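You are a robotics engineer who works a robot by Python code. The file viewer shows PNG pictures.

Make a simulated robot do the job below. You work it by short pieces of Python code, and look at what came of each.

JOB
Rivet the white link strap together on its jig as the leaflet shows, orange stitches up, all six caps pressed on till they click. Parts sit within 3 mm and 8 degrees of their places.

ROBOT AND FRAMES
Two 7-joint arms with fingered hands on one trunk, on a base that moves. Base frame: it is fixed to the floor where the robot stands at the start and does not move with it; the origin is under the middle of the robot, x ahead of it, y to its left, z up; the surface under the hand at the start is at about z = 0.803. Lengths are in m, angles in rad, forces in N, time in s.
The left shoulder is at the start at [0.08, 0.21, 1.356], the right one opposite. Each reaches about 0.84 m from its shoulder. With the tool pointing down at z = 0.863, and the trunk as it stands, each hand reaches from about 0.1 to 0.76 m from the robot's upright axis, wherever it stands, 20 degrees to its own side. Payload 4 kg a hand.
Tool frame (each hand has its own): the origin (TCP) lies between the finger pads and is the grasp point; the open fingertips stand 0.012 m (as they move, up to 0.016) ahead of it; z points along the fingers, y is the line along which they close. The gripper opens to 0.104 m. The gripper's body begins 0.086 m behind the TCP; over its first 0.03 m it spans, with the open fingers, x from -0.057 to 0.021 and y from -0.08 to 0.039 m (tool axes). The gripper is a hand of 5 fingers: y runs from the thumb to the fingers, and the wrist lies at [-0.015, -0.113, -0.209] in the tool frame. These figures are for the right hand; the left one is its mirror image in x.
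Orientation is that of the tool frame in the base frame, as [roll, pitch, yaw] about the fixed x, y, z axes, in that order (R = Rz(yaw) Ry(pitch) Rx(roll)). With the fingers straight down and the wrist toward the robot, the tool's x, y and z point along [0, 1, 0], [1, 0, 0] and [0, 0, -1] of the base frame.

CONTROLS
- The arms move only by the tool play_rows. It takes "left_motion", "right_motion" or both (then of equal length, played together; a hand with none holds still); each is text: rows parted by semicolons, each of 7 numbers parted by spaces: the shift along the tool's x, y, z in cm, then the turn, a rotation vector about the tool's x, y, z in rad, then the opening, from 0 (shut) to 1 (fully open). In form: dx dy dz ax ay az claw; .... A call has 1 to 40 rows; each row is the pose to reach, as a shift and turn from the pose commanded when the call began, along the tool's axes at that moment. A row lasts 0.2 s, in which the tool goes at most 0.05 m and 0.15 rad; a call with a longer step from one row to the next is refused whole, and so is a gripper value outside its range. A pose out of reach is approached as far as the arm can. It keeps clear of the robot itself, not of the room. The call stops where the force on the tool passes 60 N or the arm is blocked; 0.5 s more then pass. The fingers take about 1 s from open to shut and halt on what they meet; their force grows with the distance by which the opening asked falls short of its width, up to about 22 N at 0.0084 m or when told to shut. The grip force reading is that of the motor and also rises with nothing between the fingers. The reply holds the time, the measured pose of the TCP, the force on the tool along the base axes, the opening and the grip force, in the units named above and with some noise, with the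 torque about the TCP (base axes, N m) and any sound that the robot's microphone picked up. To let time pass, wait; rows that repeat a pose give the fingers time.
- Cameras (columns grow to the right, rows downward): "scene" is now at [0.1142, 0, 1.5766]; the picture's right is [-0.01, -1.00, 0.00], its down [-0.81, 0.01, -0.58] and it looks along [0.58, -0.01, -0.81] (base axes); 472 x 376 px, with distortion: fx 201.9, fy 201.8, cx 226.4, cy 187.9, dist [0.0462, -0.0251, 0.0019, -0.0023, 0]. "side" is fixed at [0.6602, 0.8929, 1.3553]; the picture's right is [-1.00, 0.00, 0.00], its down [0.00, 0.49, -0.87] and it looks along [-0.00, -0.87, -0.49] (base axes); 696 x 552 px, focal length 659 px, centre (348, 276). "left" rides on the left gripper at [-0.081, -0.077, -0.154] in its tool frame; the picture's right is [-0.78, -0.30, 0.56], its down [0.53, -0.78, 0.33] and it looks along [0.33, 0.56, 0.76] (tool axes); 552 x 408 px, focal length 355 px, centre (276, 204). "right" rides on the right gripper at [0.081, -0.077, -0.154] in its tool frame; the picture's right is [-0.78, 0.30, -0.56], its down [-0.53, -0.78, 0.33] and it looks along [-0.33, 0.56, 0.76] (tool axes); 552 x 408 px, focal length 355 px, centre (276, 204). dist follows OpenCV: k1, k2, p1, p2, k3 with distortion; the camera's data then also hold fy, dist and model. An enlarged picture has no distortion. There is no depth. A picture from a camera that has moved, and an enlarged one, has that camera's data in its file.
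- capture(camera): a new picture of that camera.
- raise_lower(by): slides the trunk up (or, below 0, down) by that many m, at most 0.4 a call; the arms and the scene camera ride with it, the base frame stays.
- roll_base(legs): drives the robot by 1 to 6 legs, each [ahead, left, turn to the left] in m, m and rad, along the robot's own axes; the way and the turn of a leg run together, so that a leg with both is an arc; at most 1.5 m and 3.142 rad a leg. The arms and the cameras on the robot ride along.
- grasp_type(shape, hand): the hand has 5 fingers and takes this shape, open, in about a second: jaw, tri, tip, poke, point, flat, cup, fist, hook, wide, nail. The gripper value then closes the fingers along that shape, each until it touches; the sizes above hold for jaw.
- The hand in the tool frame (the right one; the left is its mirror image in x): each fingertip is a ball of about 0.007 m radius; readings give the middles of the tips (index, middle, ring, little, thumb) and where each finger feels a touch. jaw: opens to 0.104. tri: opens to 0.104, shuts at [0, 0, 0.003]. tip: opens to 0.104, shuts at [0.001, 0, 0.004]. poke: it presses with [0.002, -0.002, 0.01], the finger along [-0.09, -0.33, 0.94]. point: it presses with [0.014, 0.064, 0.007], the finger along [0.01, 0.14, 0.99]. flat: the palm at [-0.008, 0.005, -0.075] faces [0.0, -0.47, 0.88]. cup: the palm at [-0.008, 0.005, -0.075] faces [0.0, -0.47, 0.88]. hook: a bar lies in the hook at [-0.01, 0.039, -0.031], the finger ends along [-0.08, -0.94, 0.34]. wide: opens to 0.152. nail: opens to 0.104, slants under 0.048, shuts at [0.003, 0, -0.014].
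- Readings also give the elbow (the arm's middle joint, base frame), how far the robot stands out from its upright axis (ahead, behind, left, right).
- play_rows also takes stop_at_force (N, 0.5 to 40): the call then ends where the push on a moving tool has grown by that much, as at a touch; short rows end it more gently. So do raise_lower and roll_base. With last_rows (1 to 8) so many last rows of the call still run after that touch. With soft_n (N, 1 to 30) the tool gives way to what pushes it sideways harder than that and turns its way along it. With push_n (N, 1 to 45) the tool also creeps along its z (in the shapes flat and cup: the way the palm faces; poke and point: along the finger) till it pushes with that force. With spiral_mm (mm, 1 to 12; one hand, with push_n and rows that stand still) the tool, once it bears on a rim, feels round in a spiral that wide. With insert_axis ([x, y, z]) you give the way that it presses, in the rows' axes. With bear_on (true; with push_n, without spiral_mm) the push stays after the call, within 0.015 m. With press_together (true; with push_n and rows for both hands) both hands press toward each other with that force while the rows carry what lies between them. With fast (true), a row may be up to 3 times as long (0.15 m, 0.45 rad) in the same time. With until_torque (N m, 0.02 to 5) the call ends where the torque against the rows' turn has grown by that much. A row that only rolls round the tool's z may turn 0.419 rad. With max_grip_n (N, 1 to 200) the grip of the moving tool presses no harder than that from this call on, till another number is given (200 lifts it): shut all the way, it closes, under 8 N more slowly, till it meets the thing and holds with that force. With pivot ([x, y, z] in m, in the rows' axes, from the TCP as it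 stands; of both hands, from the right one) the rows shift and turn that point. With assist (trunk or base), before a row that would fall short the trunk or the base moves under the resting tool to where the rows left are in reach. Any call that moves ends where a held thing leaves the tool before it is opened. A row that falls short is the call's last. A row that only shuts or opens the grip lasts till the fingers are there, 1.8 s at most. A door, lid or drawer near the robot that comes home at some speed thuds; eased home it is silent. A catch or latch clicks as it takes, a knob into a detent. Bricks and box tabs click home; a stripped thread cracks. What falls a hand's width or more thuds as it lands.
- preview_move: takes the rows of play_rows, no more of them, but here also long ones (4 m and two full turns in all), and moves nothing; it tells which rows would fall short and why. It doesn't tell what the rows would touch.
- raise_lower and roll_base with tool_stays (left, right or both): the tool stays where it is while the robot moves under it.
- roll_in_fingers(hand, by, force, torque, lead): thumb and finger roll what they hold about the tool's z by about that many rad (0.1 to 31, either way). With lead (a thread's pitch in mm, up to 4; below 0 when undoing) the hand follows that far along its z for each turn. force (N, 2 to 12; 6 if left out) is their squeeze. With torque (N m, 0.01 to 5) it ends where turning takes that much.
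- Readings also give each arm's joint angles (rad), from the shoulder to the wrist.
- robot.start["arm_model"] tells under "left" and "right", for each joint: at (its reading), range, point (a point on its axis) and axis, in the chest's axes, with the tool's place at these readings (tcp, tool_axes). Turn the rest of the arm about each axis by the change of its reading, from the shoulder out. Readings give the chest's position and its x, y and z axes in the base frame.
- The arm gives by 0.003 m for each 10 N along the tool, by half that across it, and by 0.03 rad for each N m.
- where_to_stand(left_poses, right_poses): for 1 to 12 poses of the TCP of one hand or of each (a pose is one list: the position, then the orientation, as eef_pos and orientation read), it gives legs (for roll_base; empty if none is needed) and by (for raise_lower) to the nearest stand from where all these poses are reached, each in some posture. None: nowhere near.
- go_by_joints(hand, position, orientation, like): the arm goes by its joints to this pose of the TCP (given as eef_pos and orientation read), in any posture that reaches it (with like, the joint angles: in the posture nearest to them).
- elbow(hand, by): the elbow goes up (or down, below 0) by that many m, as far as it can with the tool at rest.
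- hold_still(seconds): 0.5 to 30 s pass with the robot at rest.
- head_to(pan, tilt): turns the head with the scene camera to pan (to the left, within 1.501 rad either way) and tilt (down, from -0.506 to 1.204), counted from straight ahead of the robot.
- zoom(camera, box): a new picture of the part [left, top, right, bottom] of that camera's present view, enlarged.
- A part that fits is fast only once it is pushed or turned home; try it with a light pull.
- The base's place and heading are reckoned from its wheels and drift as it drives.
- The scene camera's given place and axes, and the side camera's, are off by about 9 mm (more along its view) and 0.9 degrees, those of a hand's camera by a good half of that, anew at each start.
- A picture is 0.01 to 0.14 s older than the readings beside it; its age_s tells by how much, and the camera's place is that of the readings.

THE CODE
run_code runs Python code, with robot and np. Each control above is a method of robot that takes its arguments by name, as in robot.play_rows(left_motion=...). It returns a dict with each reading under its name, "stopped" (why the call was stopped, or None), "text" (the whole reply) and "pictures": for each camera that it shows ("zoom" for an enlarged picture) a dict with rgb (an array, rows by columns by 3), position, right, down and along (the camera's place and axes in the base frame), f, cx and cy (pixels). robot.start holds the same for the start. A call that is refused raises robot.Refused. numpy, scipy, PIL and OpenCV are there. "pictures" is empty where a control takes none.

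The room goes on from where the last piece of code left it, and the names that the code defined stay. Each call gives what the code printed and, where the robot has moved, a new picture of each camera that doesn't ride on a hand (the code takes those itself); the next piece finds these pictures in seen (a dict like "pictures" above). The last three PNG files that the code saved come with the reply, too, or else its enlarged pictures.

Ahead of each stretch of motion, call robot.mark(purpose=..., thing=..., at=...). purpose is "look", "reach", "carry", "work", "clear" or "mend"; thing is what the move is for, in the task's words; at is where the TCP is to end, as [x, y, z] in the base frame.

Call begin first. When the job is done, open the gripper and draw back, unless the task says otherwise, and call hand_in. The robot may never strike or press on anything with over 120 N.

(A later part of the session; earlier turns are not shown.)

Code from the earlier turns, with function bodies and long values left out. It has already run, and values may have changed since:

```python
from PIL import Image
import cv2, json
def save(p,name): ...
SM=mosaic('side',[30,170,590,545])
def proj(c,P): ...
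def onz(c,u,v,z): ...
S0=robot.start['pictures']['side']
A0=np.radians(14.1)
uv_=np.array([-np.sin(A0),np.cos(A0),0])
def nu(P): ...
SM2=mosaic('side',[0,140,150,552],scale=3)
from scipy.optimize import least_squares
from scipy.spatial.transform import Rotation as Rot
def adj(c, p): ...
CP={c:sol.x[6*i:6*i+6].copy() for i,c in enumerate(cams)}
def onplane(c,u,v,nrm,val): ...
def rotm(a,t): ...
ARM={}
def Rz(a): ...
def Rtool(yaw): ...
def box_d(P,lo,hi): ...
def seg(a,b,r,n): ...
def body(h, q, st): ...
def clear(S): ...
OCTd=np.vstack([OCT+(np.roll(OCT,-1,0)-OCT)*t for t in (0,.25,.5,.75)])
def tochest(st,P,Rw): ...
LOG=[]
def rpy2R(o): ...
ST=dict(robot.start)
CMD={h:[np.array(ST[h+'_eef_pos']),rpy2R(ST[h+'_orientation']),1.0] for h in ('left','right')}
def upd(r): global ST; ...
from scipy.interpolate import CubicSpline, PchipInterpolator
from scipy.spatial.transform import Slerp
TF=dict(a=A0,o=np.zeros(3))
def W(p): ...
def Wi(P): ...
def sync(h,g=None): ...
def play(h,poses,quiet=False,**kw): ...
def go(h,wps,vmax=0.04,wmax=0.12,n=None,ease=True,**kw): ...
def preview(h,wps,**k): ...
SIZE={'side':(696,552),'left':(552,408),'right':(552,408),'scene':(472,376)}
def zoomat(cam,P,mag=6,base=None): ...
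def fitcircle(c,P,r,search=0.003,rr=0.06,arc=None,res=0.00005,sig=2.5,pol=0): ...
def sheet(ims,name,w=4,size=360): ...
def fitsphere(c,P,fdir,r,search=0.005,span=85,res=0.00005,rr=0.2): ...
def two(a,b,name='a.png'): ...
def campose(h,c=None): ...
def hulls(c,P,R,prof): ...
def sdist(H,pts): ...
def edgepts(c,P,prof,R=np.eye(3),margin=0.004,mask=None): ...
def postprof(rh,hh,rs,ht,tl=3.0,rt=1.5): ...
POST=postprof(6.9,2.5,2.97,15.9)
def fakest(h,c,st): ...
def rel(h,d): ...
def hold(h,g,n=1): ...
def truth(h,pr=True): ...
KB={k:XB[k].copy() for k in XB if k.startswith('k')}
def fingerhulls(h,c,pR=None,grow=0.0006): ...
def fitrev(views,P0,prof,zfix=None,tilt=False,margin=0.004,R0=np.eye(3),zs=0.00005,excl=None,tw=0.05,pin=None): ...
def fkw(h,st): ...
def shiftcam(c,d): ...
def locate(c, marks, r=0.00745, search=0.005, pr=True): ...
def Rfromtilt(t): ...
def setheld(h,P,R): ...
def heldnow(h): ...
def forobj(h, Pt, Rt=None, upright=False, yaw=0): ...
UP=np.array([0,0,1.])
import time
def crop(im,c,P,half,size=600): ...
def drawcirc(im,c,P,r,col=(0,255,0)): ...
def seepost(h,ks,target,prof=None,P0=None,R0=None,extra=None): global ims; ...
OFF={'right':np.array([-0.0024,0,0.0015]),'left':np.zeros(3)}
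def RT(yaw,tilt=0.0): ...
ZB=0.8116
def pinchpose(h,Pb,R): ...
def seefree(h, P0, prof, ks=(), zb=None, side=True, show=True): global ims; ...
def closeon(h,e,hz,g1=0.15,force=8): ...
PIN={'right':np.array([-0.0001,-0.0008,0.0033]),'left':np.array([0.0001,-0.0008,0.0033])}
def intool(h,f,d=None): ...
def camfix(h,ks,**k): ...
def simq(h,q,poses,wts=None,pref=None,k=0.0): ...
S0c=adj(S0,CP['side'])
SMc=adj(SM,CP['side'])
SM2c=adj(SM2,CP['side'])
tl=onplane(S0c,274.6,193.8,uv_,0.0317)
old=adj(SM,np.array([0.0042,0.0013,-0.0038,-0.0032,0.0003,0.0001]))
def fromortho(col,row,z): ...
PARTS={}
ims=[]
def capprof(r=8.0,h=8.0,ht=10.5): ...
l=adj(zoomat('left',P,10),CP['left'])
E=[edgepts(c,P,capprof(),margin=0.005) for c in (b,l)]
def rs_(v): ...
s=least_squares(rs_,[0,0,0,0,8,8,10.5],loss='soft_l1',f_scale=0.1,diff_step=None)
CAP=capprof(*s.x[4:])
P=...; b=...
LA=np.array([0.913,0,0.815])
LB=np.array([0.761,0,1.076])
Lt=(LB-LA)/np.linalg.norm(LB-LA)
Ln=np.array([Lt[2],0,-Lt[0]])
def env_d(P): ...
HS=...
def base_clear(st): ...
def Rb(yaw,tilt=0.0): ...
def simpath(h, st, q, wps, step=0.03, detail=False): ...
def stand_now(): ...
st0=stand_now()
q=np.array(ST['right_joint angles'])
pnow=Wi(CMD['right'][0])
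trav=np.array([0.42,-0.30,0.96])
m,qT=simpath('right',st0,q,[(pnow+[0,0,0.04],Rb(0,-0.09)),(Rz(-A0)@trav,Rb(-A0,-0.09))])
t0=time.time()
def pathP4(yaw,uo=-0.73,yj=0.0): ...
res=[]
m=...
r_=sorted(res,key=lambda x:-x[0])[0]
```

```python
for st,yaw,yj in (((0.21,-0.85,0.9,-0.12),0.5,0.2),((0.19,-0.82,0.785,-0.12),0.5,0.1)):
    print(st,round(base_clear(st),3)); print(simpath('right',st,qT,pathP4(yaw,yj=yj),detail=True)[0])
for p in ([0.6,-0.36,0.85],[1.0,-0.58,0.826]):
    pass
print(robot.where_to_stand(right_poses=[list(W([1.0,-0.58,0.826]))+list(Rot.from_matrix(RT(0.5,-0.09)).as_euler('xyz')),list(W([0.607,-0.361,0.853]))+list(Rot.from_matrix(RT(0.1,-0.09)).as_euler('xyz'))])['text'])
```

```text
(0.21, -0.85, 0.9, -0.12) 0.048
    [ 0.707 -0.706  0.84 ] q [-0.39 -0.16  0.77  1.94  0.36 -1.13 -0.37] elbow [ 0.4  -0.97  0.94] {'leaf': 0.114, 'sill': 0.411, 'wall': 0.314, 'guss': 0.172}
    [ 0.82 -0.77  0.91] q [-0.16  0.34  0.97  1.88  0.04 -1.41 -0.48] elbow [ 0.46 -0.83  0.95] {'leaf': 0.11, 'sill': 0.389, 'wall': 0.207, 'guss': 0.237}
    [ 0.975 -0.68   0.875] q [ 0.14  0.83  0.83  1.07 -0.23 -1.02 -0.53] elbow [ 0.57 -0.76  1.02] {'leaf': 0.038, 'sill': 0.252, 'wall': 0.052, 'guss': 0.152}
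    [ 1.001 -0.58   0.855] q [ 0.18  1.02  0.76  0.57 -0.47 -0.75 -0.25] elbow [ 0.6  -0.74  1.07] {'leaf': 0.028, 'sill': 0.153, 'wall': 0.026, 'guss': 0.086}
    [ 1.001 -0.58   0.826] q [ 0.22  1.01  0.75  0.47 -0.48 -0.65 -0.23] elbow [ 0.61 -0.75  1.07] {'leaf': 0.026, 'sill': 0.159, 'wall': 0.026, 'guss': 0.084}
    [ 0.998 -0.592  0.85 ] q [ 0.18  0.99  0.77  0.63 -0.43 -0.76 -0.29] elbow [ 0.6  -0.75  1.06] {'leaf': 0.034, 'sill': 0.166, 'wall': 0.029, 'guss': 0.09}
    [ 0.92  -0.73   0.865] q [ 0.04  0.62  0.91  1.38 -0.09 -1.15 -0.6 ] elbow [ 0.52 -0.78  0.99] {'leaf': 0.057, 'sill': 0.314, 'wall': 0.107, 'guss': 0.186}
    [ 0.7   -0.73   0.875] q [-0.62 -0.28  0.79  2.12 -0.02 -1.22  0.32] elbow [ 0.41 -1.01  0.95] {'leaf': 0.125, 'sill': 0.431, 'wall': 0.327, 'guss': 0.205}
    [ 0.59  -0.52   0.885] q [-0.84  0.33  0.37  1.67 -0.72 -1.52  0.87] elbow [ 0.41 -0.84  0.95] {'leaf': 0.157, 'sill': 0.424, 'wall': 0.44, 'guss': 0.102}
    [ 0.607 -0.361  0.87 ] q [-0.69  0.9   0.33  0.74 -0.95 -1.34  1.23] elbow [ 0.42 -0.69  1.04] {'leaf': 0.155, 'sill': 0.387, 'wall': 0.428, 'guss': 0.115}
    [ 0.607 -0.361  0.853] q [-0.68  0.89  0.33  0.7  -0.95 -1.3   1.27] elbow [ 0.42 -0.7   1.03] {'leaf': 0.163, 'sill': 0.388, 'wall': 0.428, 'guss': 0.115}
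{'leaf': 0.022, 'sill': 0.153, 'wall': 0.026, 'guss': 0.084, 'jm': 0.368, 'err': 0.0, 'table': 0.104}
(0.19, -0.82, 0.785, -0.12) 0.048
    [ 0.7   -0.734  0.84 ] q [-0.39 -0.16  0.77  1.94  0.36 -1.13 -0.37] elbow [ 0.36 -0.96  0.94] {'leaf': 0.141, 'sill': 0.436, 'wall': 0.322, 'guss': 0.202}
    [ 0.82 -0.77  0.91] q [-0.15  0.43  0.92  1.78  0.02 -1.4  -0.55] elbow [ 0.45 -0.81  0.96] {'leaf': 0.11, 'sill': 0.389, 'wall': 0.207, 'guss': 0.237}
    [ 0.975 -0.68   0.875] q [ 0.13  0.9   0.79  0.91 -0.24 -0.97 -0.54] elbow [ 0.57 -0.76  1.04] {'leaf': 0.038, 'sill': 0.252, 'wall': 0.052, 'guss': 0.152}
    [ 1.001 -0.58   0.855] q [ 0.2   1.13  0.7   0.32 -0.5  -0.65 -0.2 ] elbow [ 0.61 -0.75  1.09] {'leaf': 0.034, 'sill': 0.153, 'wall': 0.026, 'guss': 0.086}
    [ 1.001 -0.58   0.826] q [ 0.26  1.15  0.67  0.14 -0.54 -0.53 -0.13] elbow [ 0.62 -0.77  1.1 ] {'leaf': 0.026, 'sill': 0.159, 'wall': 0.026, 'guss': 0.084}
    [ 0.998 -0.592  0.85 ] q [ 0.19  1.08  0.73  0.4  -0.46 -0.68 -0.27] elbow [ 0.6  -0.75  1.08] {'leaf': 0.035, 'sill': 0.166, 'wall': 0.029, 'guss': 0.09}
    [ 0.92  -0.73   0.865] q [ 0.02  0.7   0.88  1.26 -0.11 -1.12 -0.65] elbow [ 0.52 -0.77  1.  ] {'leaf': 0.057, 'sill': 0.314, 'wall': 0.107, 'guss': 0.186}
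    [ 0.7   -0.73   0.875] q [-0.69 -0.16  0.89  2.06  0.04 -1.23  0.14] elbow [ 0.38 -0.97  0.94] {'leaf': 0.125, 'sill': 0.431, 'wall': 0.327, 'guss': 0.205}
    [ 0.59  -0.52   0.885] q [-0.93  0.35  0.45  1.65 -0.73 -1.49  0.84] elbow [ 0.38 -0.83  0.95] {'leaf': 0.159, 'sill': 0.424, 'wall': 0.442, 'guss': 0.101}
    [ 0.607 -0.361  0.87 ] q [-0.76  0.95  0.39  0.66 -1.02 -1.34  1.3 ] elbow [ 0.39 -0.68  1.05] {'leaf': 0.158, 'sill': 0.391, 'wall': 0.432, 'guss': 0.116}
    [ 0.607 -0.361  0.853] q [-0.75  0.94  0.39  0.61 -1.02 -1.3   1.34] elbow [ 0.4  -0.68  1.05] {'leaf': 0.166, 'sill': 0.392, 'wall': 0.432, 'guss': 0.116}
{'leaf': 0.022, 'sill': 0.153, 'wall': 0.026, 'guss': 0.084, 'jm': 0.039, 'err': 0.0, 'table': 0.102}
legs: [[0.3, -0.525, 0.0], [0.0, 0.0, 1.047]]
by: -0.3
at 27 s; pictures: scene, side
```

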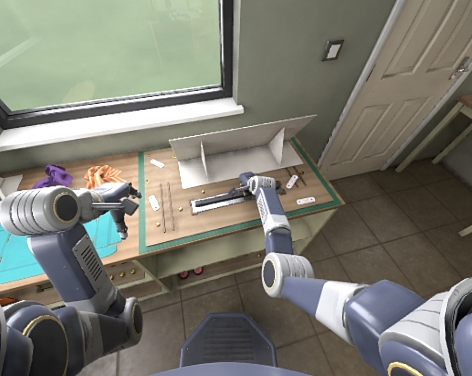

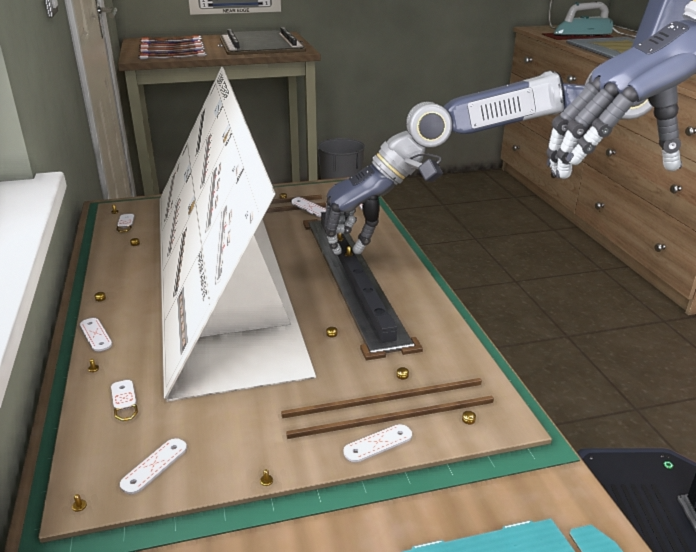

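```python
def base_clear(st):
    P=np.array(st[:2]); return min(float(box_d(P,[0.455,-0.679],[1.1,2])),1.07-P[0])-0.27
print('dresser foot',[nu(onz(S0c,u,v,0)) for u,v in [(505,168),(600,240),(696,318)]],'bin',nu(onz(S0c,342,178,0.1)))
trav=np.array([0.42,-0.30,1.02]); p0=CMD['right'][0]
robot.mark(purpose='clear',thing='post',at=list(trav))
go('right',[(p0+0.04*UP,None,0.2),(trav,RT(-A0-0.1,-0.09),0.2)])
q=np.array(ST['right_joint angles'])
stB=(0.235,-0.865,0.85,-0.12); print(base_clear(stB)); print(simpath('right',stB,q,pathP4(0.5,yj=0.2)[1:],detail=True)[0])
```

```text
dresser foot [array([-0.931, -2.576,  0.   ]), array([-0.936, -1.621,  0.   ]), array([-0.915, -0.961,  0.   ])] bin [ 0.082 -2.41   0.1  ]
right t 30.3 bench [ 0.3334 -0.3944  1.0204] rot [-0.017 -0.087 -0.343] err [-0.6 -1.3  0.4] gap 0.0209 gf 0.0 F [-0.6, -0.5, 0.2] stop None
   q [-0.363, -0.042, 0.775, 2.105, 0.237, -1.365, -0.267] tips [-0.0006, 0.017, 0.0044] [0.0007, -0.0184, 0.003] chest z 1.3547
    ["right joints allow a turn about the tool's z of: [4.014, -1.047]"]
0.01809026363277183
    [ 0.738 -0.749  0.902] q [-0.36 -0.04  0.78  2.1   0.24 -1.36 -0.27] elbow [ 0.43 -0.96  0.94] {'leaf': 0.111, 'sill': 0.418, 'wall': 0.284, 'guss': 0.218}
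    [ 0.975 -0.68   0.875] q [ 0.02  0.78  0.79  1.12 -0.24 -1.03 -0.44] elbow [ 0.57 -0.78  1.01] {'leaf': 0.038, 'sill': 0.252, 'wall': 0.052, 'guss': 0.152}
    [ 1.001 -0.58   0.855] q [ 0.06  0.99  0.72  0.62 -0.49 -0.76 -0.16] elbow [ 0.61 -0.76  1.06] {'leaf': 0.033, 'sill': 0.153, 'wall': 0.026, 'guss': 0.086}
    [ 1.001 -0.58   0.826] q [ 0.1   0.98  0.72  0.52 -0.5  -0.67 -0.13] elbow [ 0.61 -0.77  1.06] {'leaf': 0.026, 'sill': 0.159, 'wall': 0.026, 'guss': 0.084}
    [ 0.998 -0.592  0.85 ] q [ 0.06  0.96  0.74  0.68 -0.45 -0.78 -0.2 ] elbow [ 0.6  -0.76  1.05] {'leaf': 0.035, 'sill': 0.166, 'wall': 0.029, 'guss': 0.09}
    [ 0.92  -0.73   0.865] q [-0.09  0.57  0.87  1.44 -0.11 -1.14 -0.49] elbow [ 0.52 -0.81  0.98] {'leaf': 0.057, 'sill': 0.314, 'wall': 0.107, 'guss': 0.186}
    [ 0.7   -0.73   0.875] q [-0.72 -0.25  0.69  2.13 -0.14 -1.26  0.44] elbow [ 0.43 -1.03  0.95] {'leaf': 0.125, 'sill': 0.431, 'wall': 0.327, 'guss': 0.205}
    [ 0.59  -0.52   0.885] q [-0.92  0.4   0.35  1.57 -0.76 -1.53  0.93] elbow [ 0.42 -0.85  0.95] {'leaf': 0.157, 'sill': 0.424, 'wall': 0.44, 'guss': 0.102}
    [ 0.607 -0.361  0.87 ] q [-0.74  1.01  0.3   0.54 -0.97 -1.32  1.35] elbow [ 0.44 -0.7   1.06] {'leaf': 0.155, 'sill': 0.387, 'wall': 0.428, 'guss': 0.115}
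    [ 0.607 -0.361  0.853] q [-0.73  1.    0.3   0.49 -0.98 -1.28  1.39] elbow [ 0.44 -0.7   1.06] {'leaf': 0.163, 'sill': 0.388, 'wall': 0.428, 'guss': 0.115}
{'leaf': 0.023, 'sill': 0.153, 'wall': 0.026, 'guss': 0.084, 'jm': 0.389, 'err': 0.0, 'table': 0.113}
at 30 s; pictures: scene, side
```

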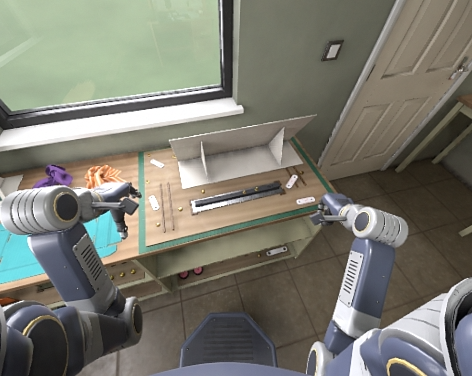

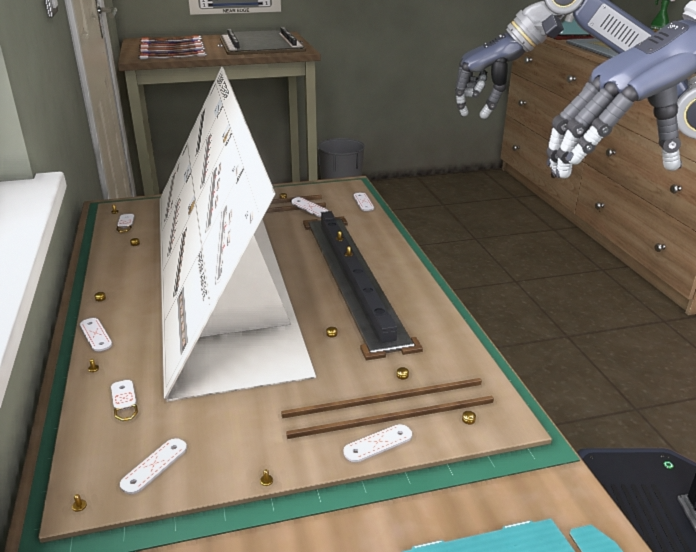

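```python
DR=dict(R=np.eye(3),t=np.zeros(3))   # odometry frame -> true frame
def fixcam(c):
    d=dict(c); d['position']=DR['R']@c['position']+DR['t']
    for k in ('right','down','along'): d[k]=DR['R']@c[k]
    return d
def pose(h): return DR['R']@np.array(ST[h+'_eef_pos'])+DR['t'],DR['R']@rpy2R(ST[h+'_orientation'])
def cap(cam,n=1):
    c=robot.capture(camera=cam)['pictures'][cam]; return dict(c) if cam=='side' else fixcam(c)
def zoomat(cam,P,mag=6,base=None):
    base=base or cap(cam); u,v=proj(adj(base,CP[cam]),P); Wd,H=SIZE[cam]; w,h=Wd/mag,H/mag
    x=float(np.clip(u-w/2,0,Wd-w-1e-6)); y=float(np.clip(v-h/2,0,H-h-1e-6))
    z=robot.zoom(camera=cam,box=[x,y,x+w,y+h])['pictures']['zoom']; return dict(z) if cam=='side' else fixcam(z)
def stand_now():
    C=DR['R']@np.array(ST['chest axes']).T; o=Wi(DR['R']@np.array(ST['chest position'])+DR['t']); hd=np.arctan2(C[1,0],C[0,0])-TF['a']
    return np.array([o[0]-0.005*np.cos(hd),o[1]-0.005*np.sin(hd),hd,o[2]-1.3563])
def legto(a,b):
    th=b[2]-a[2]; d=Rz(-a[2])[:2,:2]@(np.array(b[:2])-np.array(a[:2]))
    if abs(th)>1e-4: d=Rz(-th/2)[:2,:2]@d*(th/2)/np.sin(th/2)
    return [round(float(d[0]),4),round(float(d[1]),4),round(float(th),4)]
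def drive(*sts,**kw):
    a=stand_now(); legs=[]
    for b in sts: legs.append(legto(a,b)); a=b
    r=upd(robot.roll_base(legs=legs,**kw)); sync('left'); sync('right')
    print('legs',legs,'stopped',r['stopped'],'stand',np.round(stand_now(),3),'t',r['time_s']); return r
def trunk(dz,**kw):
    r=upd(robot.raise_lower(by=float(dz-stand_now()[3]),**kw)); sync('left'); sync('right'); print('trunk',np.round(stand_now(),3),r['stopped']); return r
robot.mark(purpose='reach',thing='post',at=list(W([*PARTS['P4'][:2],0.826])))
drive((0.225,-0.875,0.85))
print(ST['text'][-420:])
print(cap('side')['position'])
two(cap('left'),cap('right'))
```

```text
legs [[-0.0444, -0.9511, 1.0961]] stopped None stand [ 0.217 -0.915  0.787 -0.001] t 35.7
]
right_joint angles: [-0.363, -0.04, 0.777, 2.103, 0.237, -1.365, -0.269]
right_elbow: [0.6394, -0.8983, 1.0588]
trunk travel left (down, up): [-0.731, 0.109]
robot x, y, heading: [0.4331, -0.8364, 1.034]
stands out: [0.46, 0.27, 0.312, 0.364]
chest position: [0.4356, -0.8307, 1.3557]
chest axes: [[0.5121, 0.859, -0.0015], [-0.859, 0.5121, -0.0009], [0.0, 0.0017, 1.0]]
head pan, tilt: [-0.01, 0.944]
cut short: leg 1
[0.6602 0.893  1.3553]
at 36 s; pictures: scene, side, a.png
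```

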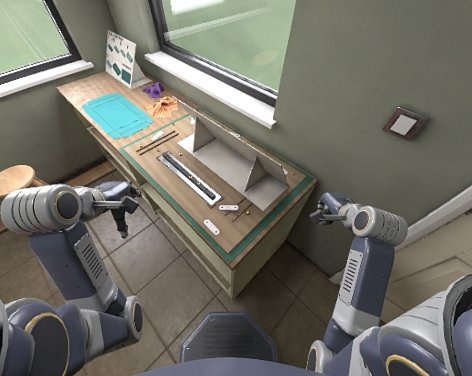

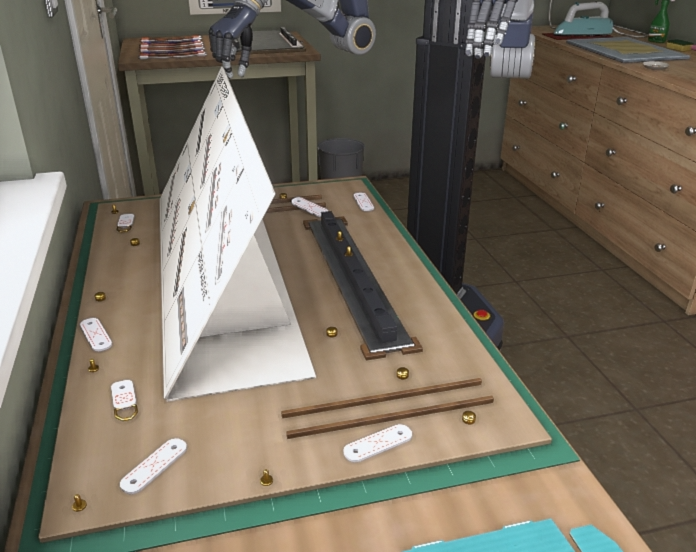

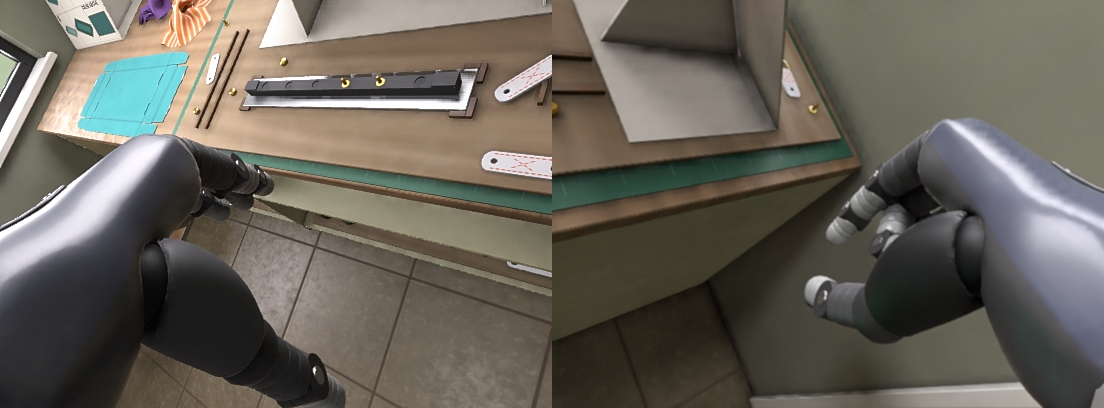

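```python
print(ST['text'][:300]); print([ (k,v) for k,v in ST.items() if k not in LOG[1] and k!='pictures'])
LM={k:KB[k] for k in KB}
for k in ('L1','L2','L3','L5'): LM[k+'a']=W(PARTS[k][0]); LM[k+'b']=W(PARTS[k][1])
for k in ('T1','T2'): LM[k+'a']=W(PARTS[k][0])
def applyD(v,centre):
    R=Rz(v[2]); DR['t']=R@(DR['t']-centre)+centre+np.array([v[0],v[1],0]); DR['R']=R@DR['R']
    for h in CMD: CMD[h][0]=R@(CMD[h][0]-centre)+centre+np.array([v[0],v[1],0]); CMD[h][1]=R@CMD[h][1]
def solveD(obs,sz=0.001,pr=True):
    # obs: (camera name, adjusted camera, pixel, true point, sigma)
    cen=obs[0][1]['position']*[1,1,0]; cn=sorted({o[0] for o in obs})
    def res(v):
        r=[]
        for h,c,px,P,s in obs:
            e=v[3+6*cn.index(h):9+6*cn.index(h)]; R=Rz(v[2]); c2=dict(c); c2['position']=R@(c['position']-cen)+cen+np.array([v[0],v[1],0])
            for k in ('right','down','along'): c2[k]=R@c[k]
            c2=adj(c2,e); r+=list((proj(c2,P)-px)/c['f']*np.linalg.norm(P-c2['position'])/s)
        for i in range(len(cn)): r+=list(v[3+6*i:6+6*i]/sz)+list(v[6+6*i:9+6*i]/0.002)
        return np.r_[r,v[:2]/0.05,v[2]/0.05]
    s=least_squares(res,np.zeros(3+6*len(cn)),x_scale=0.001); applyD(s.x,cen)
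    if pr: print('drift step',np.round(s.x[:2]*1000,1),round(s.x[2],4),'own',np.round(s.x[3:]*1000,1),'res',np.round(s.fun[:2*len(obs)],1),'stand',np.round(stand_now(),4))
def circobs(h,keys,search=0.003):
    global ims; ims=[]; c0=cap(h); obs=[]
    for k in keys:
        c=adj(zoomat(h,LM[k],base=c0),CP[h]); f=fitcircle(c,LM[k],0.00745 if k[0]=='k' else 0.00365,search=search,rr=0.04); obs.append((h,c,f['px'],LM[k],0.0002 if k[0]=='k' else 0.0005)); ims.append(f['im'])
    return obs
c=adj(cap('left'),CP['left'])
solveD([('left',c,np.array(px,float),LM[k],0.002) for k,px in dict(k6=(447.5,79.5),k1=(261,87.5),k3=(315,84.5),L5a=(495.5,161)).items()])
solveD(circobs('left',['k1','k2','k3','k6','L5a'])); sheet(ims,'a.png',5,250)
print(base_clear(stand_now()))
```

```text
time_s: 35.7
left_eef_pos: [0.4159, -0.3789, 1.1244]
left_orientation: [-3.14, 0.002, 2.604]
left_wrist_force: [0.0, -0.4, -0.2]
left_wrist_torque: [0.01, 0.0, 0.05]
left_finger_gap: 0.1039
left_gripper_force: 0.0
left_shape: jaw
left_fingertips: [[-0.0066, 0.0571, 0.0028], [0.0104, 0.0592, 0.0037],
[('cut short', 'leg 1')]
drift step [-17.5  32.4] 0.0121 own [ 1.2  0.7  1.7 -3.6  4.1  0.8] res [-15.2   1.4   6.5  -0.7   4.3   0.5   6.7   0.4] stand [ 2.116e-01 -8.808e-01  7.992e-01 -6.000e-04]
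drift step [ 4.4 -0.2] 0.0077 own [ 1.1  0.6  1.5 -2.8 -0.6  2.3] res [-1.6 -0.4  3.   1.  -3.9  1.3  6.1 -0.7 -8.6 -2.2] stand [ 2.184e-01 -8.827e-01  8.069e-01 -6.000e-04]
0.04224639142500286
at 36 s; pictures: a.png
```

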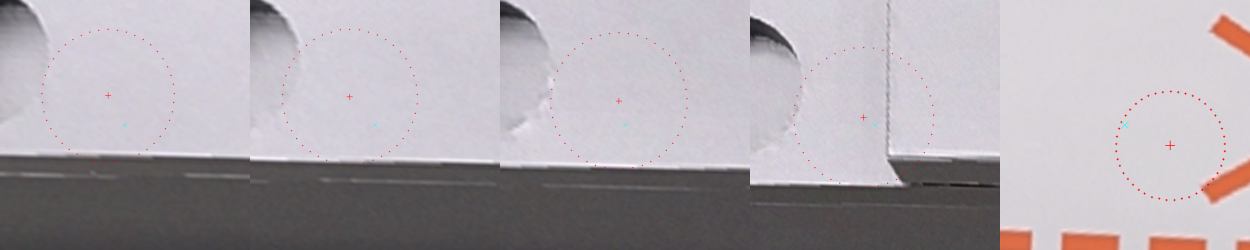

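```python
c=adj(cap('left'),CP['left'])
solveD([('left',c,np.array(px,float),LM[k],0.002) for k,px in dict(k6=(417,79),k1=(261,87.5),k3=(315,84.5),L5a=(495.5,161)).items()])
solveD(circobs('left',['k1','k2','k3','k6','L5a'],0.005)); sheet(ims,'a.png',5,250)
print(base_clear(stand_now()))
```

```text
drift step [ -5.8 -13.6] -0.0153 own [ 0.5  0.3  0.7 -1.6  1.5  0.6] res [ 1.5  1.5  2.2  0.3 -1.   0.9 -1.7 -1.9] stand [ 2.043e-01 -8.931e-01  7.915e-01 -6.000e-04]
drift step [ 5.8 -4.9] 0.0177 own [ 0.7  0.4  0.9 -0.4 -4.2  2.1] res [-4.1 -3.7  2.4  2.8  1.8  2.4  1.5 -0.3 -3.6 -2.5] stand [ 2.146e-01 -9.009e-01  8.092e-01 -6.000e-04]
0.05712117881873269
at 36 s; pictures: a.png
```

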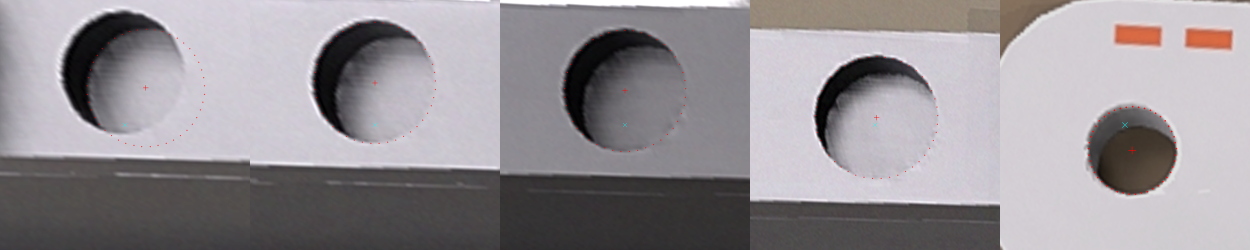

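```python
solveD(circobs('left',['k1','k2','k3','k6','L5a'],0.004)); sheet(ims,'a.png',5,250)
st=stand_now(); print(base_clear(st), DR)
a=adj(zoomat('right',W(PARTS['P4']),6),CP['right']); P=W(PARTS['P4'])
for mg in (0.012,0.002): f=fitrev([a],P,POST,zfix=ZB,margin=mg); P=f['P']
print('P4 by the right camera',np.round(Wi(P),4),PARTS['P4'],f['med'])
q=np.array(ST['right_joint angles'])
for dz in (-0.12,-0.17,-0.22):
    print(dz,simpath('right',(*st[:3],dz),q,pathP4(0.5,yj=0.4)[1:],detail=dz==-0.17)[0])
```

```text
drift step [-0.1  1.7] 0.0009 own [ 0.6  0.3  0.8 -1.4 -0.7  1.3] res [-0.6 -0.  -0.2  0.2  0.1  0.3  2.2  0.2 -3.5 -1.4] stand [ 2.153e-01 -8.993e-01  8.101e-01 -6.000e-04]
0.055582756736354155 {'R': array([[ 0.99973635, -0.02296158,  0.        ],
       [ 0.02296158,  0.99973635,  0.        ],
       [ 0.        ,  0.        ,  1.        ]]), 't': array([-0.02421911,  0.00505773,  0.        ])}
P4 by the right camera [ 1.0056 -0.5756  0.8116] [ 1.00050678 -0.58031522  0.81160002] 0.23981061646802343
-0.12 {'leaf': 0.036, 'sill': 0.153, 'wall': 0.026, 'guss': 0.086, 'jm': -0.109, 'err': 0.572, 'table': 0.155}
    [ 0.723 -0.804  0.852] q [-0.36 -0.04  0.78  2.1   0.24 -1.37 -0.27] elbow [ 0.4  -1.    0.89] {'leaf': 0.177, 'sill': 0.471, 'wall': 0.299, 'guss': 0.274}
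    [ 0.975 -0.68   0.875] q [ 0.01  0.95  0.71  0.98 -0.35 -1.06 -0.32] elbow [ 0.58 -0.81  1.  ] {'leaf': 0.038, 'sill': 0.252, 'wall': 0.052, 'guss': 0.152}
    [ 1.001 -0.58   0.855] q [ 0.11  1.21  0.61  0.31 -0.6  -0.74  0.04] elbow [ 0.63 -0.8   1.07] {'leaf': 0.04, 'sill': 0.153, 'wall': 0.026, 'guss': 0.086}
    [ 1.001 -0.58   0.826] q [ 0.15  1.22  0.59  0.18 -0.63 -0.64  0.1 ] elbow [ 0.64 -0.81  1.07] {'leaf': 0.026, 'sill': 0.159, 'wall': 0.026, 'guss': 0.084}
    [ 0.998 -0.592  0.85 ] q [ 0.08  1.16  0.64  0.41 -0.57 -0.77 -0.03] elbow [ 0.62 -0.8   1.05] {'leaf': 0.035, 'sill': 0.166, 'wall': 0.029, 'guss': 0.09}
    [ 0.92  -0.73   0.865] q [-0.11  0.75  0.8   1.35 -0.25 -1.2  -0.42] elbow [ 0.53 -0.82  0.96] {'leaf': 0.057, 'sill': 0.314, 'wall': 0.107, 'guss': 0.186}
    [ 0.7   -0.73   0.875] q [-0.78  0.14  0.82  2.08 -0.26 -1.45  0.17] elbow [ 0.41 -0.96  0.89] {'leaf': 0.125, 'sill': 0.431, 'wall': 0.327, 'guss': 0.205}
    [ 0.59  -0.52   0.885] q [-0.99  0.62  0.54  1.5  -0.82 -1.46  0.66] elbow [ 0.38 -0.83  0.93] {'leaf': 0.155, 'sill': 0.422, 'wall': 0.438, 'guss': 0.099}
    [ 0.607 -0.361  0.87 ] q [-0.74  1.15  0.44  0.46 -1.03 -1.18  1.09] elbow [ 0.42 -0.72  1.05] {'leaf': 0.149, 'sill': 0.381, 'wall': 0.422, 'guss': 0.116}
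    [ 0.607 -0.361  0.853] q [-0.73  1.14  0.43  0.41 -1.04 -1.15  1.13] elbow [ 0.42 -0.72  1.05] {'leaf': 0.158, 'sill': 0.382, 'wall': 0.422, 'guss': 0.116}
-0.17 {'leaf': 0.023, 'sill': 0.153, 'wall': 0.026, 'guss': 0.083, 'jm': 0.077, 'err': 0.0, 'table': 0.112}
-0.22 {'leaf': 0.023, 'sill': 0.153, 'wall': 0.026, 'guss': 0.083, 'jm': 0.269, 'err': 0.0, 'table': 0.075}
at 36 s; pictures: a.png
```

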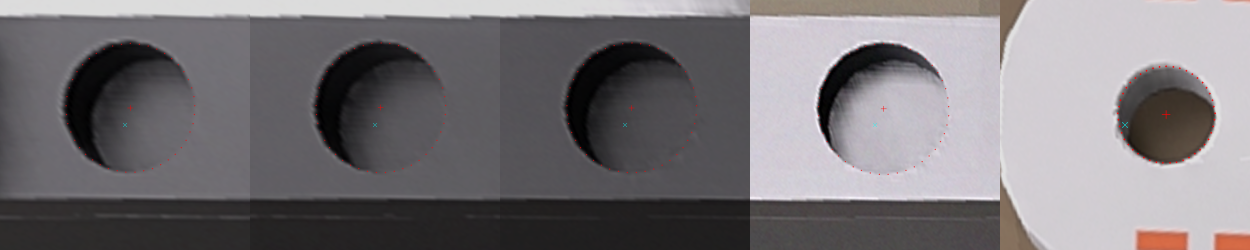

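```python
st=stand_now()
robot.mark(purpose='reach',thing='post',at=list(W([*PARTS['P4'][:2],0.826])))
drive((st[0]+0.022,st[1]+0.023,st[2])); trunk(-0.16)
print(base_clear(stand_now()))
solveD(circobs('left',['k1','k2','k3','k6'],0.005)); sheet(ims,'b.png',5,250)
P4=PARTS['P4']; Rg=Rb(0.5,-0.09)
wps=[([0.93,-0.73,0.875],Rg),([0.992,-0.63,0.868],Rg),([P4[0],P4[1]-0.002,0.856],Rg)]
m,_=simpath('right',stand_now(),np.array(ST['right_joint angles']),wps,detail=True); print(m)
def Wp(wps,g): return [(W(p),Rz(A0)@R,g) for p,R in wps]
preview('right',Wp(wps,0.2))
```

```text
legs [[0.0318, -0.0001, 0.0]] stopped None stand [ 0.24  -0.875  0.809 -0.   ] t 37.2
trunk [ 0.239 -0.878  0.809 -0.159] None
0.02396021224418171
drift step [-2.  -0.2] -0.0015 own [-0.  -0.  -0.   0.1 -0.2  0. ] res [-0.1  0.  -0.1  0.   0.1 -0.1 -0.   0.1] stand [ 0.2361 -0.8775  0.8079 -0.159 ]
    [ 0.745 -0.783  0.864] q [-0.34 -0.03  0.76  2.1   0.24 -1.37 -0.27] elbow [ 0.42 -0.98  0.9 ] {'leaf': 0.147, 'sill': 0.441, 'wall': 0.278, 'guss': 0.253}
    [ 0.93  -0.73   0.875] q [-0.08  0.67  0.76  1.43 -0.18 -1.24 -0.42] elbow [ 0.55 -0.82  0.95] {'leaf': 0.059, 'sill': 0.31, 'wall': 0.097, 'guss': 0.188}
    [ 0.992 -0.63   0.868] q [-0.    0.95  0.68  0.88 -0.38 -0.98 -0.24] elbow [ 0.6  -0.78  1.01] {'leaf': 0.039, 'sill': 0.2, 'wall': 0.035, 'guss': 0.116}
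    [ 1.001 -0.582  0.856] q [ 0.02  1.06  0.64  0.61 -0.49 -0.84 -0.09] elbow [ 0.62 -0.78  1.04] {'leaf': 0.037, 'sill': 0.155, 'wall': 0.026, 'guss': 0.087}
{'leaf': 0.033, 'sill': 0.155, 'wall': 0.026, 'guss': 0.087, 'jm': 0.463, 'err': 0.0, 'table': 0.112}
every row is in reach
right fingertips at the last pose, as now bent (base frame): [[1.144, -0.338, 0.853], [1.13, -0.361, 0.903], [1.138, -0.376, 0.911], [1.145, -0.386, 0.917], [1.117, -0.362, 0.851]]
at 40 s; pictures: scene, side, b.png
```

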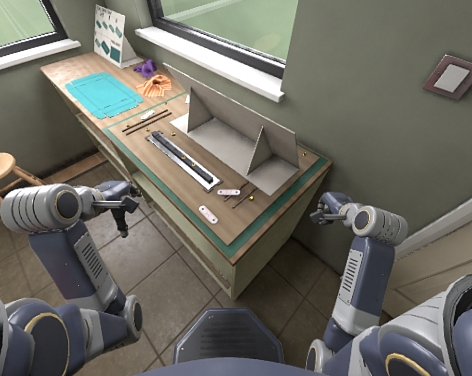

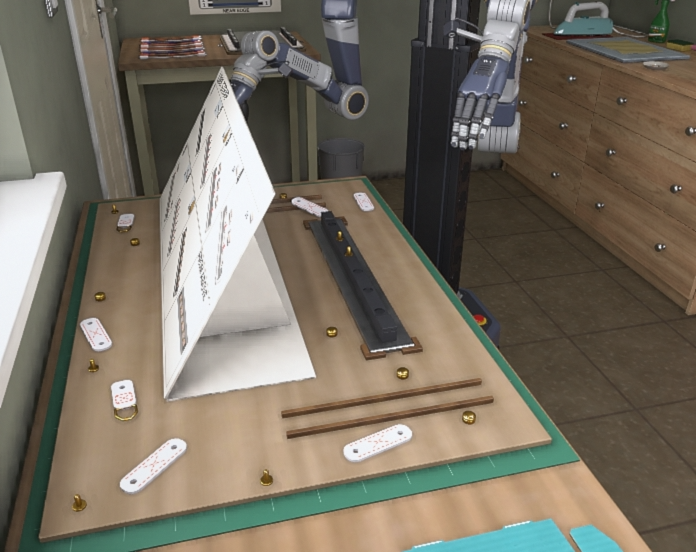

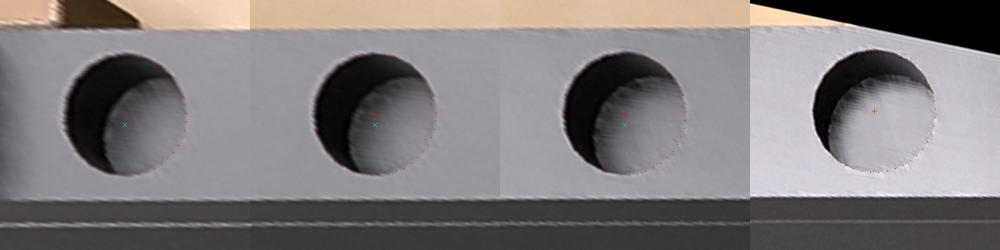

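```python
wps[-1]=([P4[0],P4[1]-0.002,0.848],Rg)
go('right',Wp(wps,0.2),vmax=0.035)
time.sleep(0.3)
OFF['right']=np.zeros(3)
P,e=seefree('right',W(PARTS['P4']),POST)
save(robot.zoom(camera='side',box=[70,60,300,242])['pictures']['zoom'],'b.png')
```

```text
right t 42.9 bench [ 1.0029 -0.5826  0.848 ] rot [ 0.023 -0.094  0.502] err [2.4 0.4 0. ] gap 0.0209 gf 0.1 F [1.0, -1.0, -0.6] stop None
   q [0.037, 1.042, 0.597, 0.611, -0.454, -0.827, -0.079] tips [-0.0006, 0.017, 0.0044] [0.0007, -0.0184, 0.003] chest z 1.196
    ["right joints allow a turn about the tool's z of: [0.698, -0.698]"]
   side says [ 1.0005 -0.5802  0.8116]
   thing [ 1.0019 -0.5761  0.8116] thing - pinch [ -0.31   6.13 -32.39] med 0.07 true-cmd [ 2.1  0.4 -0.6]
at 43 s; pictures: scene, side, a.png, b.png
```

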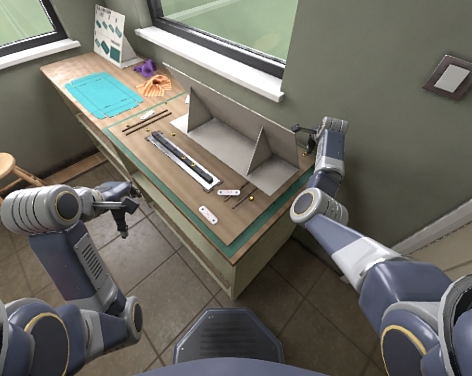

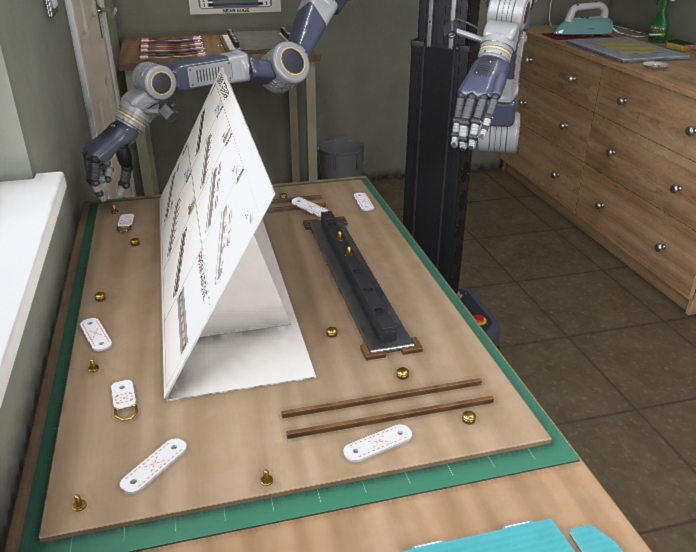

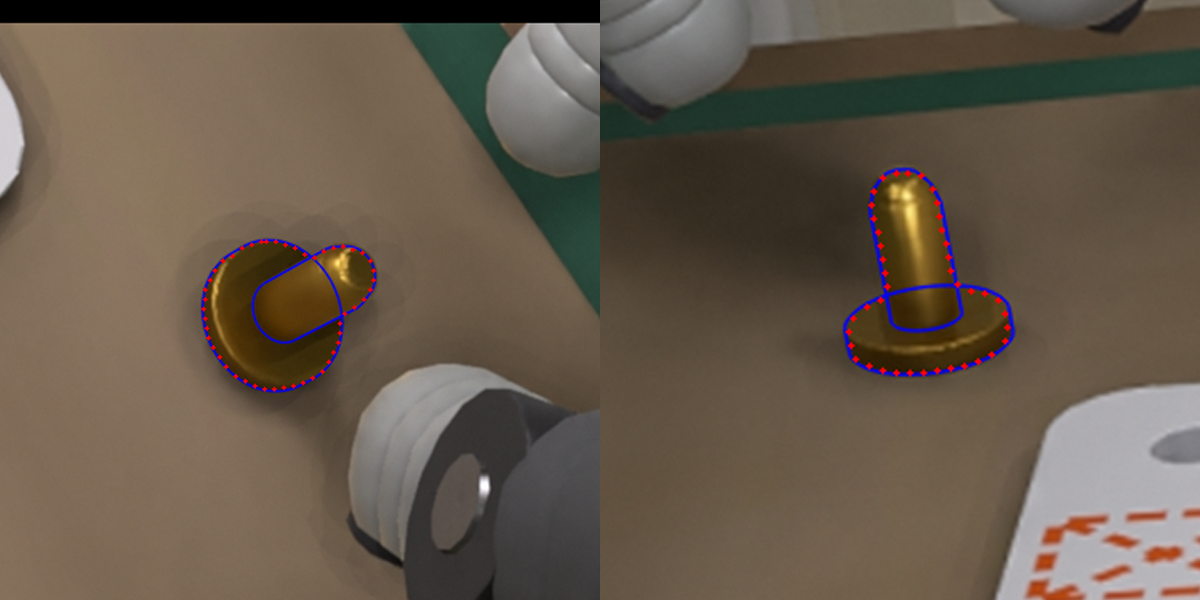

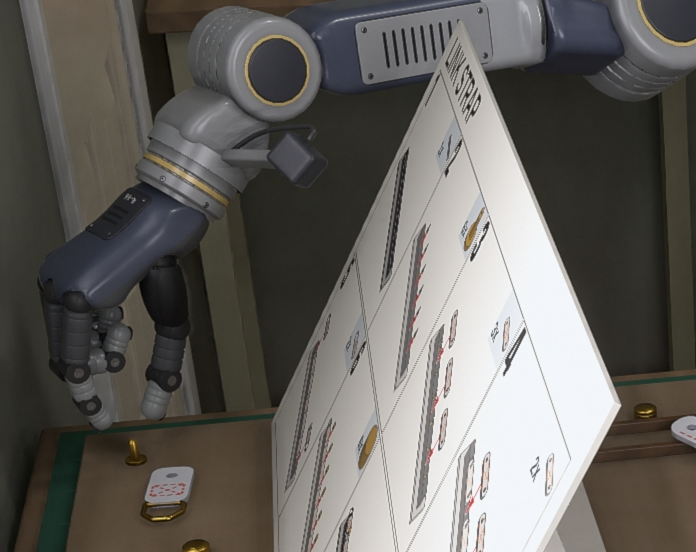

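```python
TIPS02={'right':{0:np.array([-0.0003,0.0177,0.004]),4:np.array([0.00025,-0.0181,0.003])}}
TIPS02['left']={k:v*[-1,1,1] for k,v in TIPS02['right'].items()}
def relfix(h,P,prof,zb=None,tips=None):
    # thing minus pinch from both cameras, with the fingertips as marks in the side picture
    zb=ZB if zb is None else zb; tips=tips or TIPS02[h]
    a=adj(zoomat(h,P+0.005*UP,4),CP[h]); p_,R_=campose(h); fh=fingerhulls(h,a,(p_,R_),grow=0.0005); Pa=P
    for mg in (0.006,0.0015): f=fitrev([a],Pa,prof,zfix=zb,excl=[fh[1:]],margin=mg); Pa=f['P']
    b=adj(zoomat('side',P+0.008*UP,9),CP['side']); Pb=P
    for mg in (0.006,0.0015): g=fitrev([b],Pb,prof,zfix=zb,margin=mg); Pb=g['P']
    ra=Pa-a['position']; ra=ra/-ra[2]     # moving the thing 1 m down its ray
    rb=Pb-b['position']; rb/=np.linalg.norm(rb); Mb=np.eye(3)-np.outer(rb,rb); tt=[]; im2=[]
    for idx,r,fd in ((0,0.0066,[0,-.6,.8]),(4,0.0079,[0,.35,.93])):
        T0=p_+R_@tips[idx]+(Pb-Pa); s=fitsphere(b,T0,R_@np.array(fd),r,rr=0.02,search=0.002,span=80); dv=Mb@(s['P']-T0); m=Mb@(-ra); t=float(dv@m/(m@m)); tt.append(t); im2.append(s['im'])
        print('   tip',idx,'says the hand is higher by %.2f mm, left over %.2f'%(t*1000,np.linalg.norm(dv-m*t)*1000))
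    print('   reading says higher by %.2f, command %.2f'%((pose(h)[0][2]-p_[2])*1000,(CMD[h][0][2]-p_[2])*1000))
    Image.fromarray(np.hstack([crop(f['ims'][0],a,Pa+0.006*UP,0.028),crop(g['ims'][0],b,Pb+0.006*UP,0.028),np.vstack([cv2.resize(i,(300,300)) for i in im2])])).save('a.png')
    def ev(dz):
        e=Pa+ra*dz-(p_+R_@PIN[h]); print('   dz %.1f: thing - pinch'%(dz*1000),np.round(Rz(-A0)@e*1000,2),'in tool x,y',np.round((R_.T@(e*[1,1,0]))[:2]*1000,2)); return e
    return Pa,ev,tt
go('right',[(CMD['right'][0]+e*[1,1,0]+UP*(e[2]+0.0113)*0.4,None,0.2),(CMD['right'][0]+e+0.0113*UP,None,0.2)],vmax=0.008)
time.sleep(0.3)
P,ev,tt=relfix('right',P,POST); e=ev(0)
```

```text
right t 44.2 bench [ 1.0007 -0.5758  0.8258] rot [ 0.02  -0.091  0.501] err [ 0.4  0.5 -1.1] gap 0.0209 gf 0.0 F [-0.2, 0.7, -0.1] stop None
   q [0.051, 1.04, 0.586, 0.531, -0.473, -0.757, -0.042] tips [-0.0006, 0.017, 0.0044] [0.0007, -0.0184, 0.003] chest z 1.196
    ["right joints allow a turn about the tool's z of: [0.698, -0.698]"]
   tip 0 says the hand is higher by 0.40 mm, left over 0.66
   tip 4 says the hand is higher by 0.41 mm, left over 0.27
   reading says higher by -0.07, command 1.03
   dz 0.0: thing - pinch [  1.07   0.93 -10.92] in tool x,y [0.3  1.38]
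at 44 s; pictures: scene, side, a.png
```

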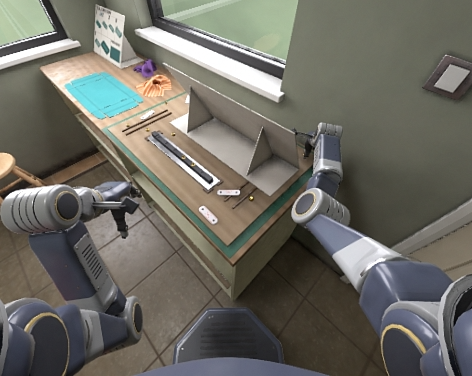

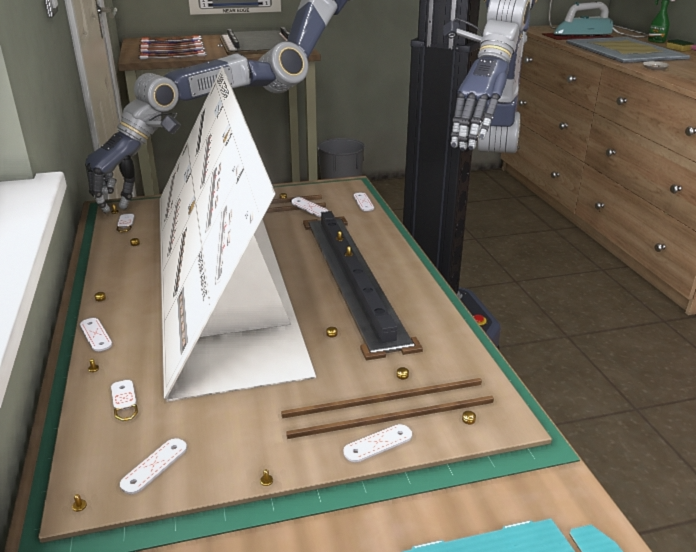

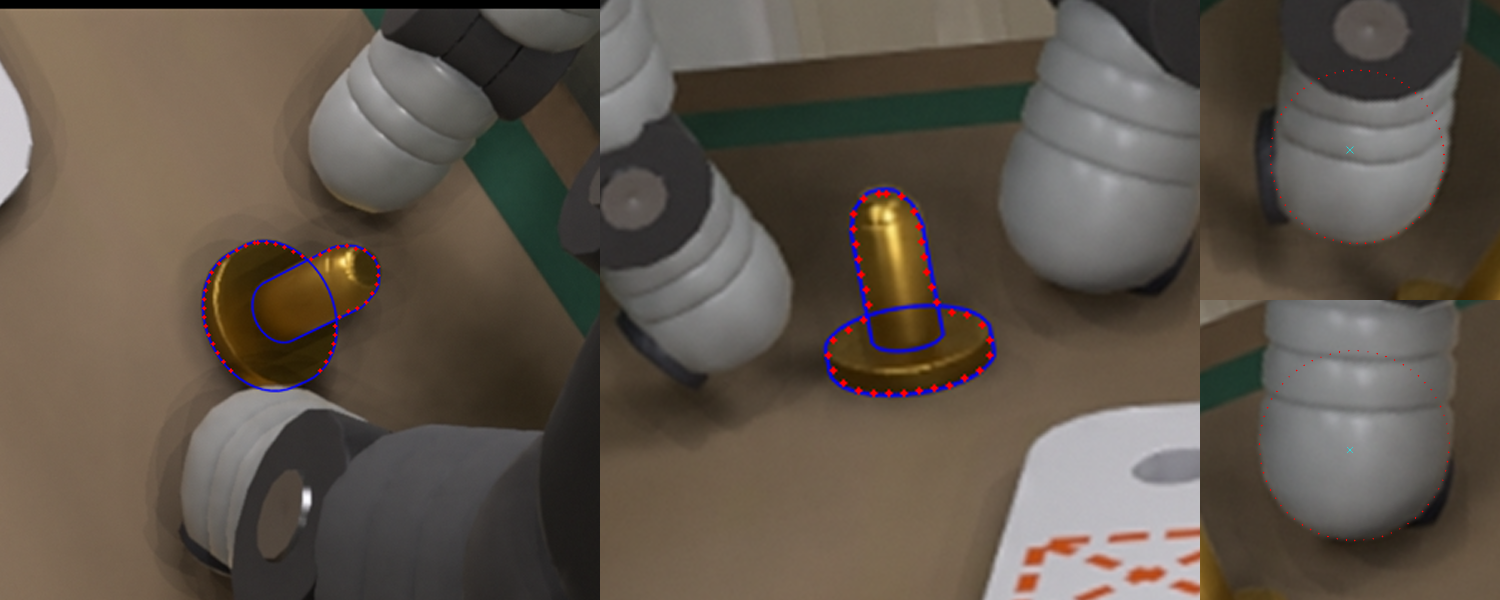

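```python
play('right',hold('right',0.0,1),max_grip_n=4)
def heldpost(h,P0,prof=None,R0=np.eye(3),show=True,side=True,yz=None):
    # the held thing in the tool frame; the side picture is tied to the hand by the fingertips' readings only loosely
    prof=prof or POST; a=adj(zoomat(h,P0+0.005*UP,4.5),CP[h]); p_,R_=campose(h); fh=fingerhulls(h,a,(p_,R_),grow=0.0)
    P,R=P0,R0; zf=P0[2]
    for mg in (0.004,0.0012): f=fitrev([a],P,prof,tilt=True,R0=R,excl=[[fh[1]]],margin=mg,zfix=zf,tw=0.3); P,R=f['P'],f['R']
    out=[crop(f['ims'][0],a,P+0.004*UP,0.018)]
    if side: b=adj(zoomat('side',P+0.005*UP,10),CP['side']); out.append(crop(b['rgb'],b,P+0.004*UP,0.02))
    if show: Image.fromarray(np.hstack(out)).save('a.png')
    print('   shank in tool',np.round(R_.T@(P+R[:,2]*0.011-p_)*1000,2),'tilt',np.round(f['tilt'][:2],3),'med',round(f['med'],2)); return f
f=heldpost('right',P+UP*(campose('right')[0][2]-0.8259))
```

```text
right t 45.7 bench [ 1.0007 -0.5758  0.8262] rot [ 0.02  -0.091  0.501] err [ 0.3  0.5 -0.7] gap 0.0001 gf 4.0 F [0.4, 0.0, 0.2] stop None
   q [0.051, 1.04, 0.586, 0.532, -0.471, -0.759, -0.042] tips [0.0009, 0.0081, 0.0046] [0.0, -0.0091, 0.0037] chest z 1.196
    ['right_touch: [[0.0013, 0.0035, 0.0037], -, -, -, [-0.0002, -0.0031, 0.0043]]', "right joints allow a turn about the tool's z of: [0.698, -0.698]"]
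   shank in tool [-0.13 -0.18  3.3 ] tilt [-0.001 -0.017] med 0.05
at 46 s; pictures: scene, side, a.png
```

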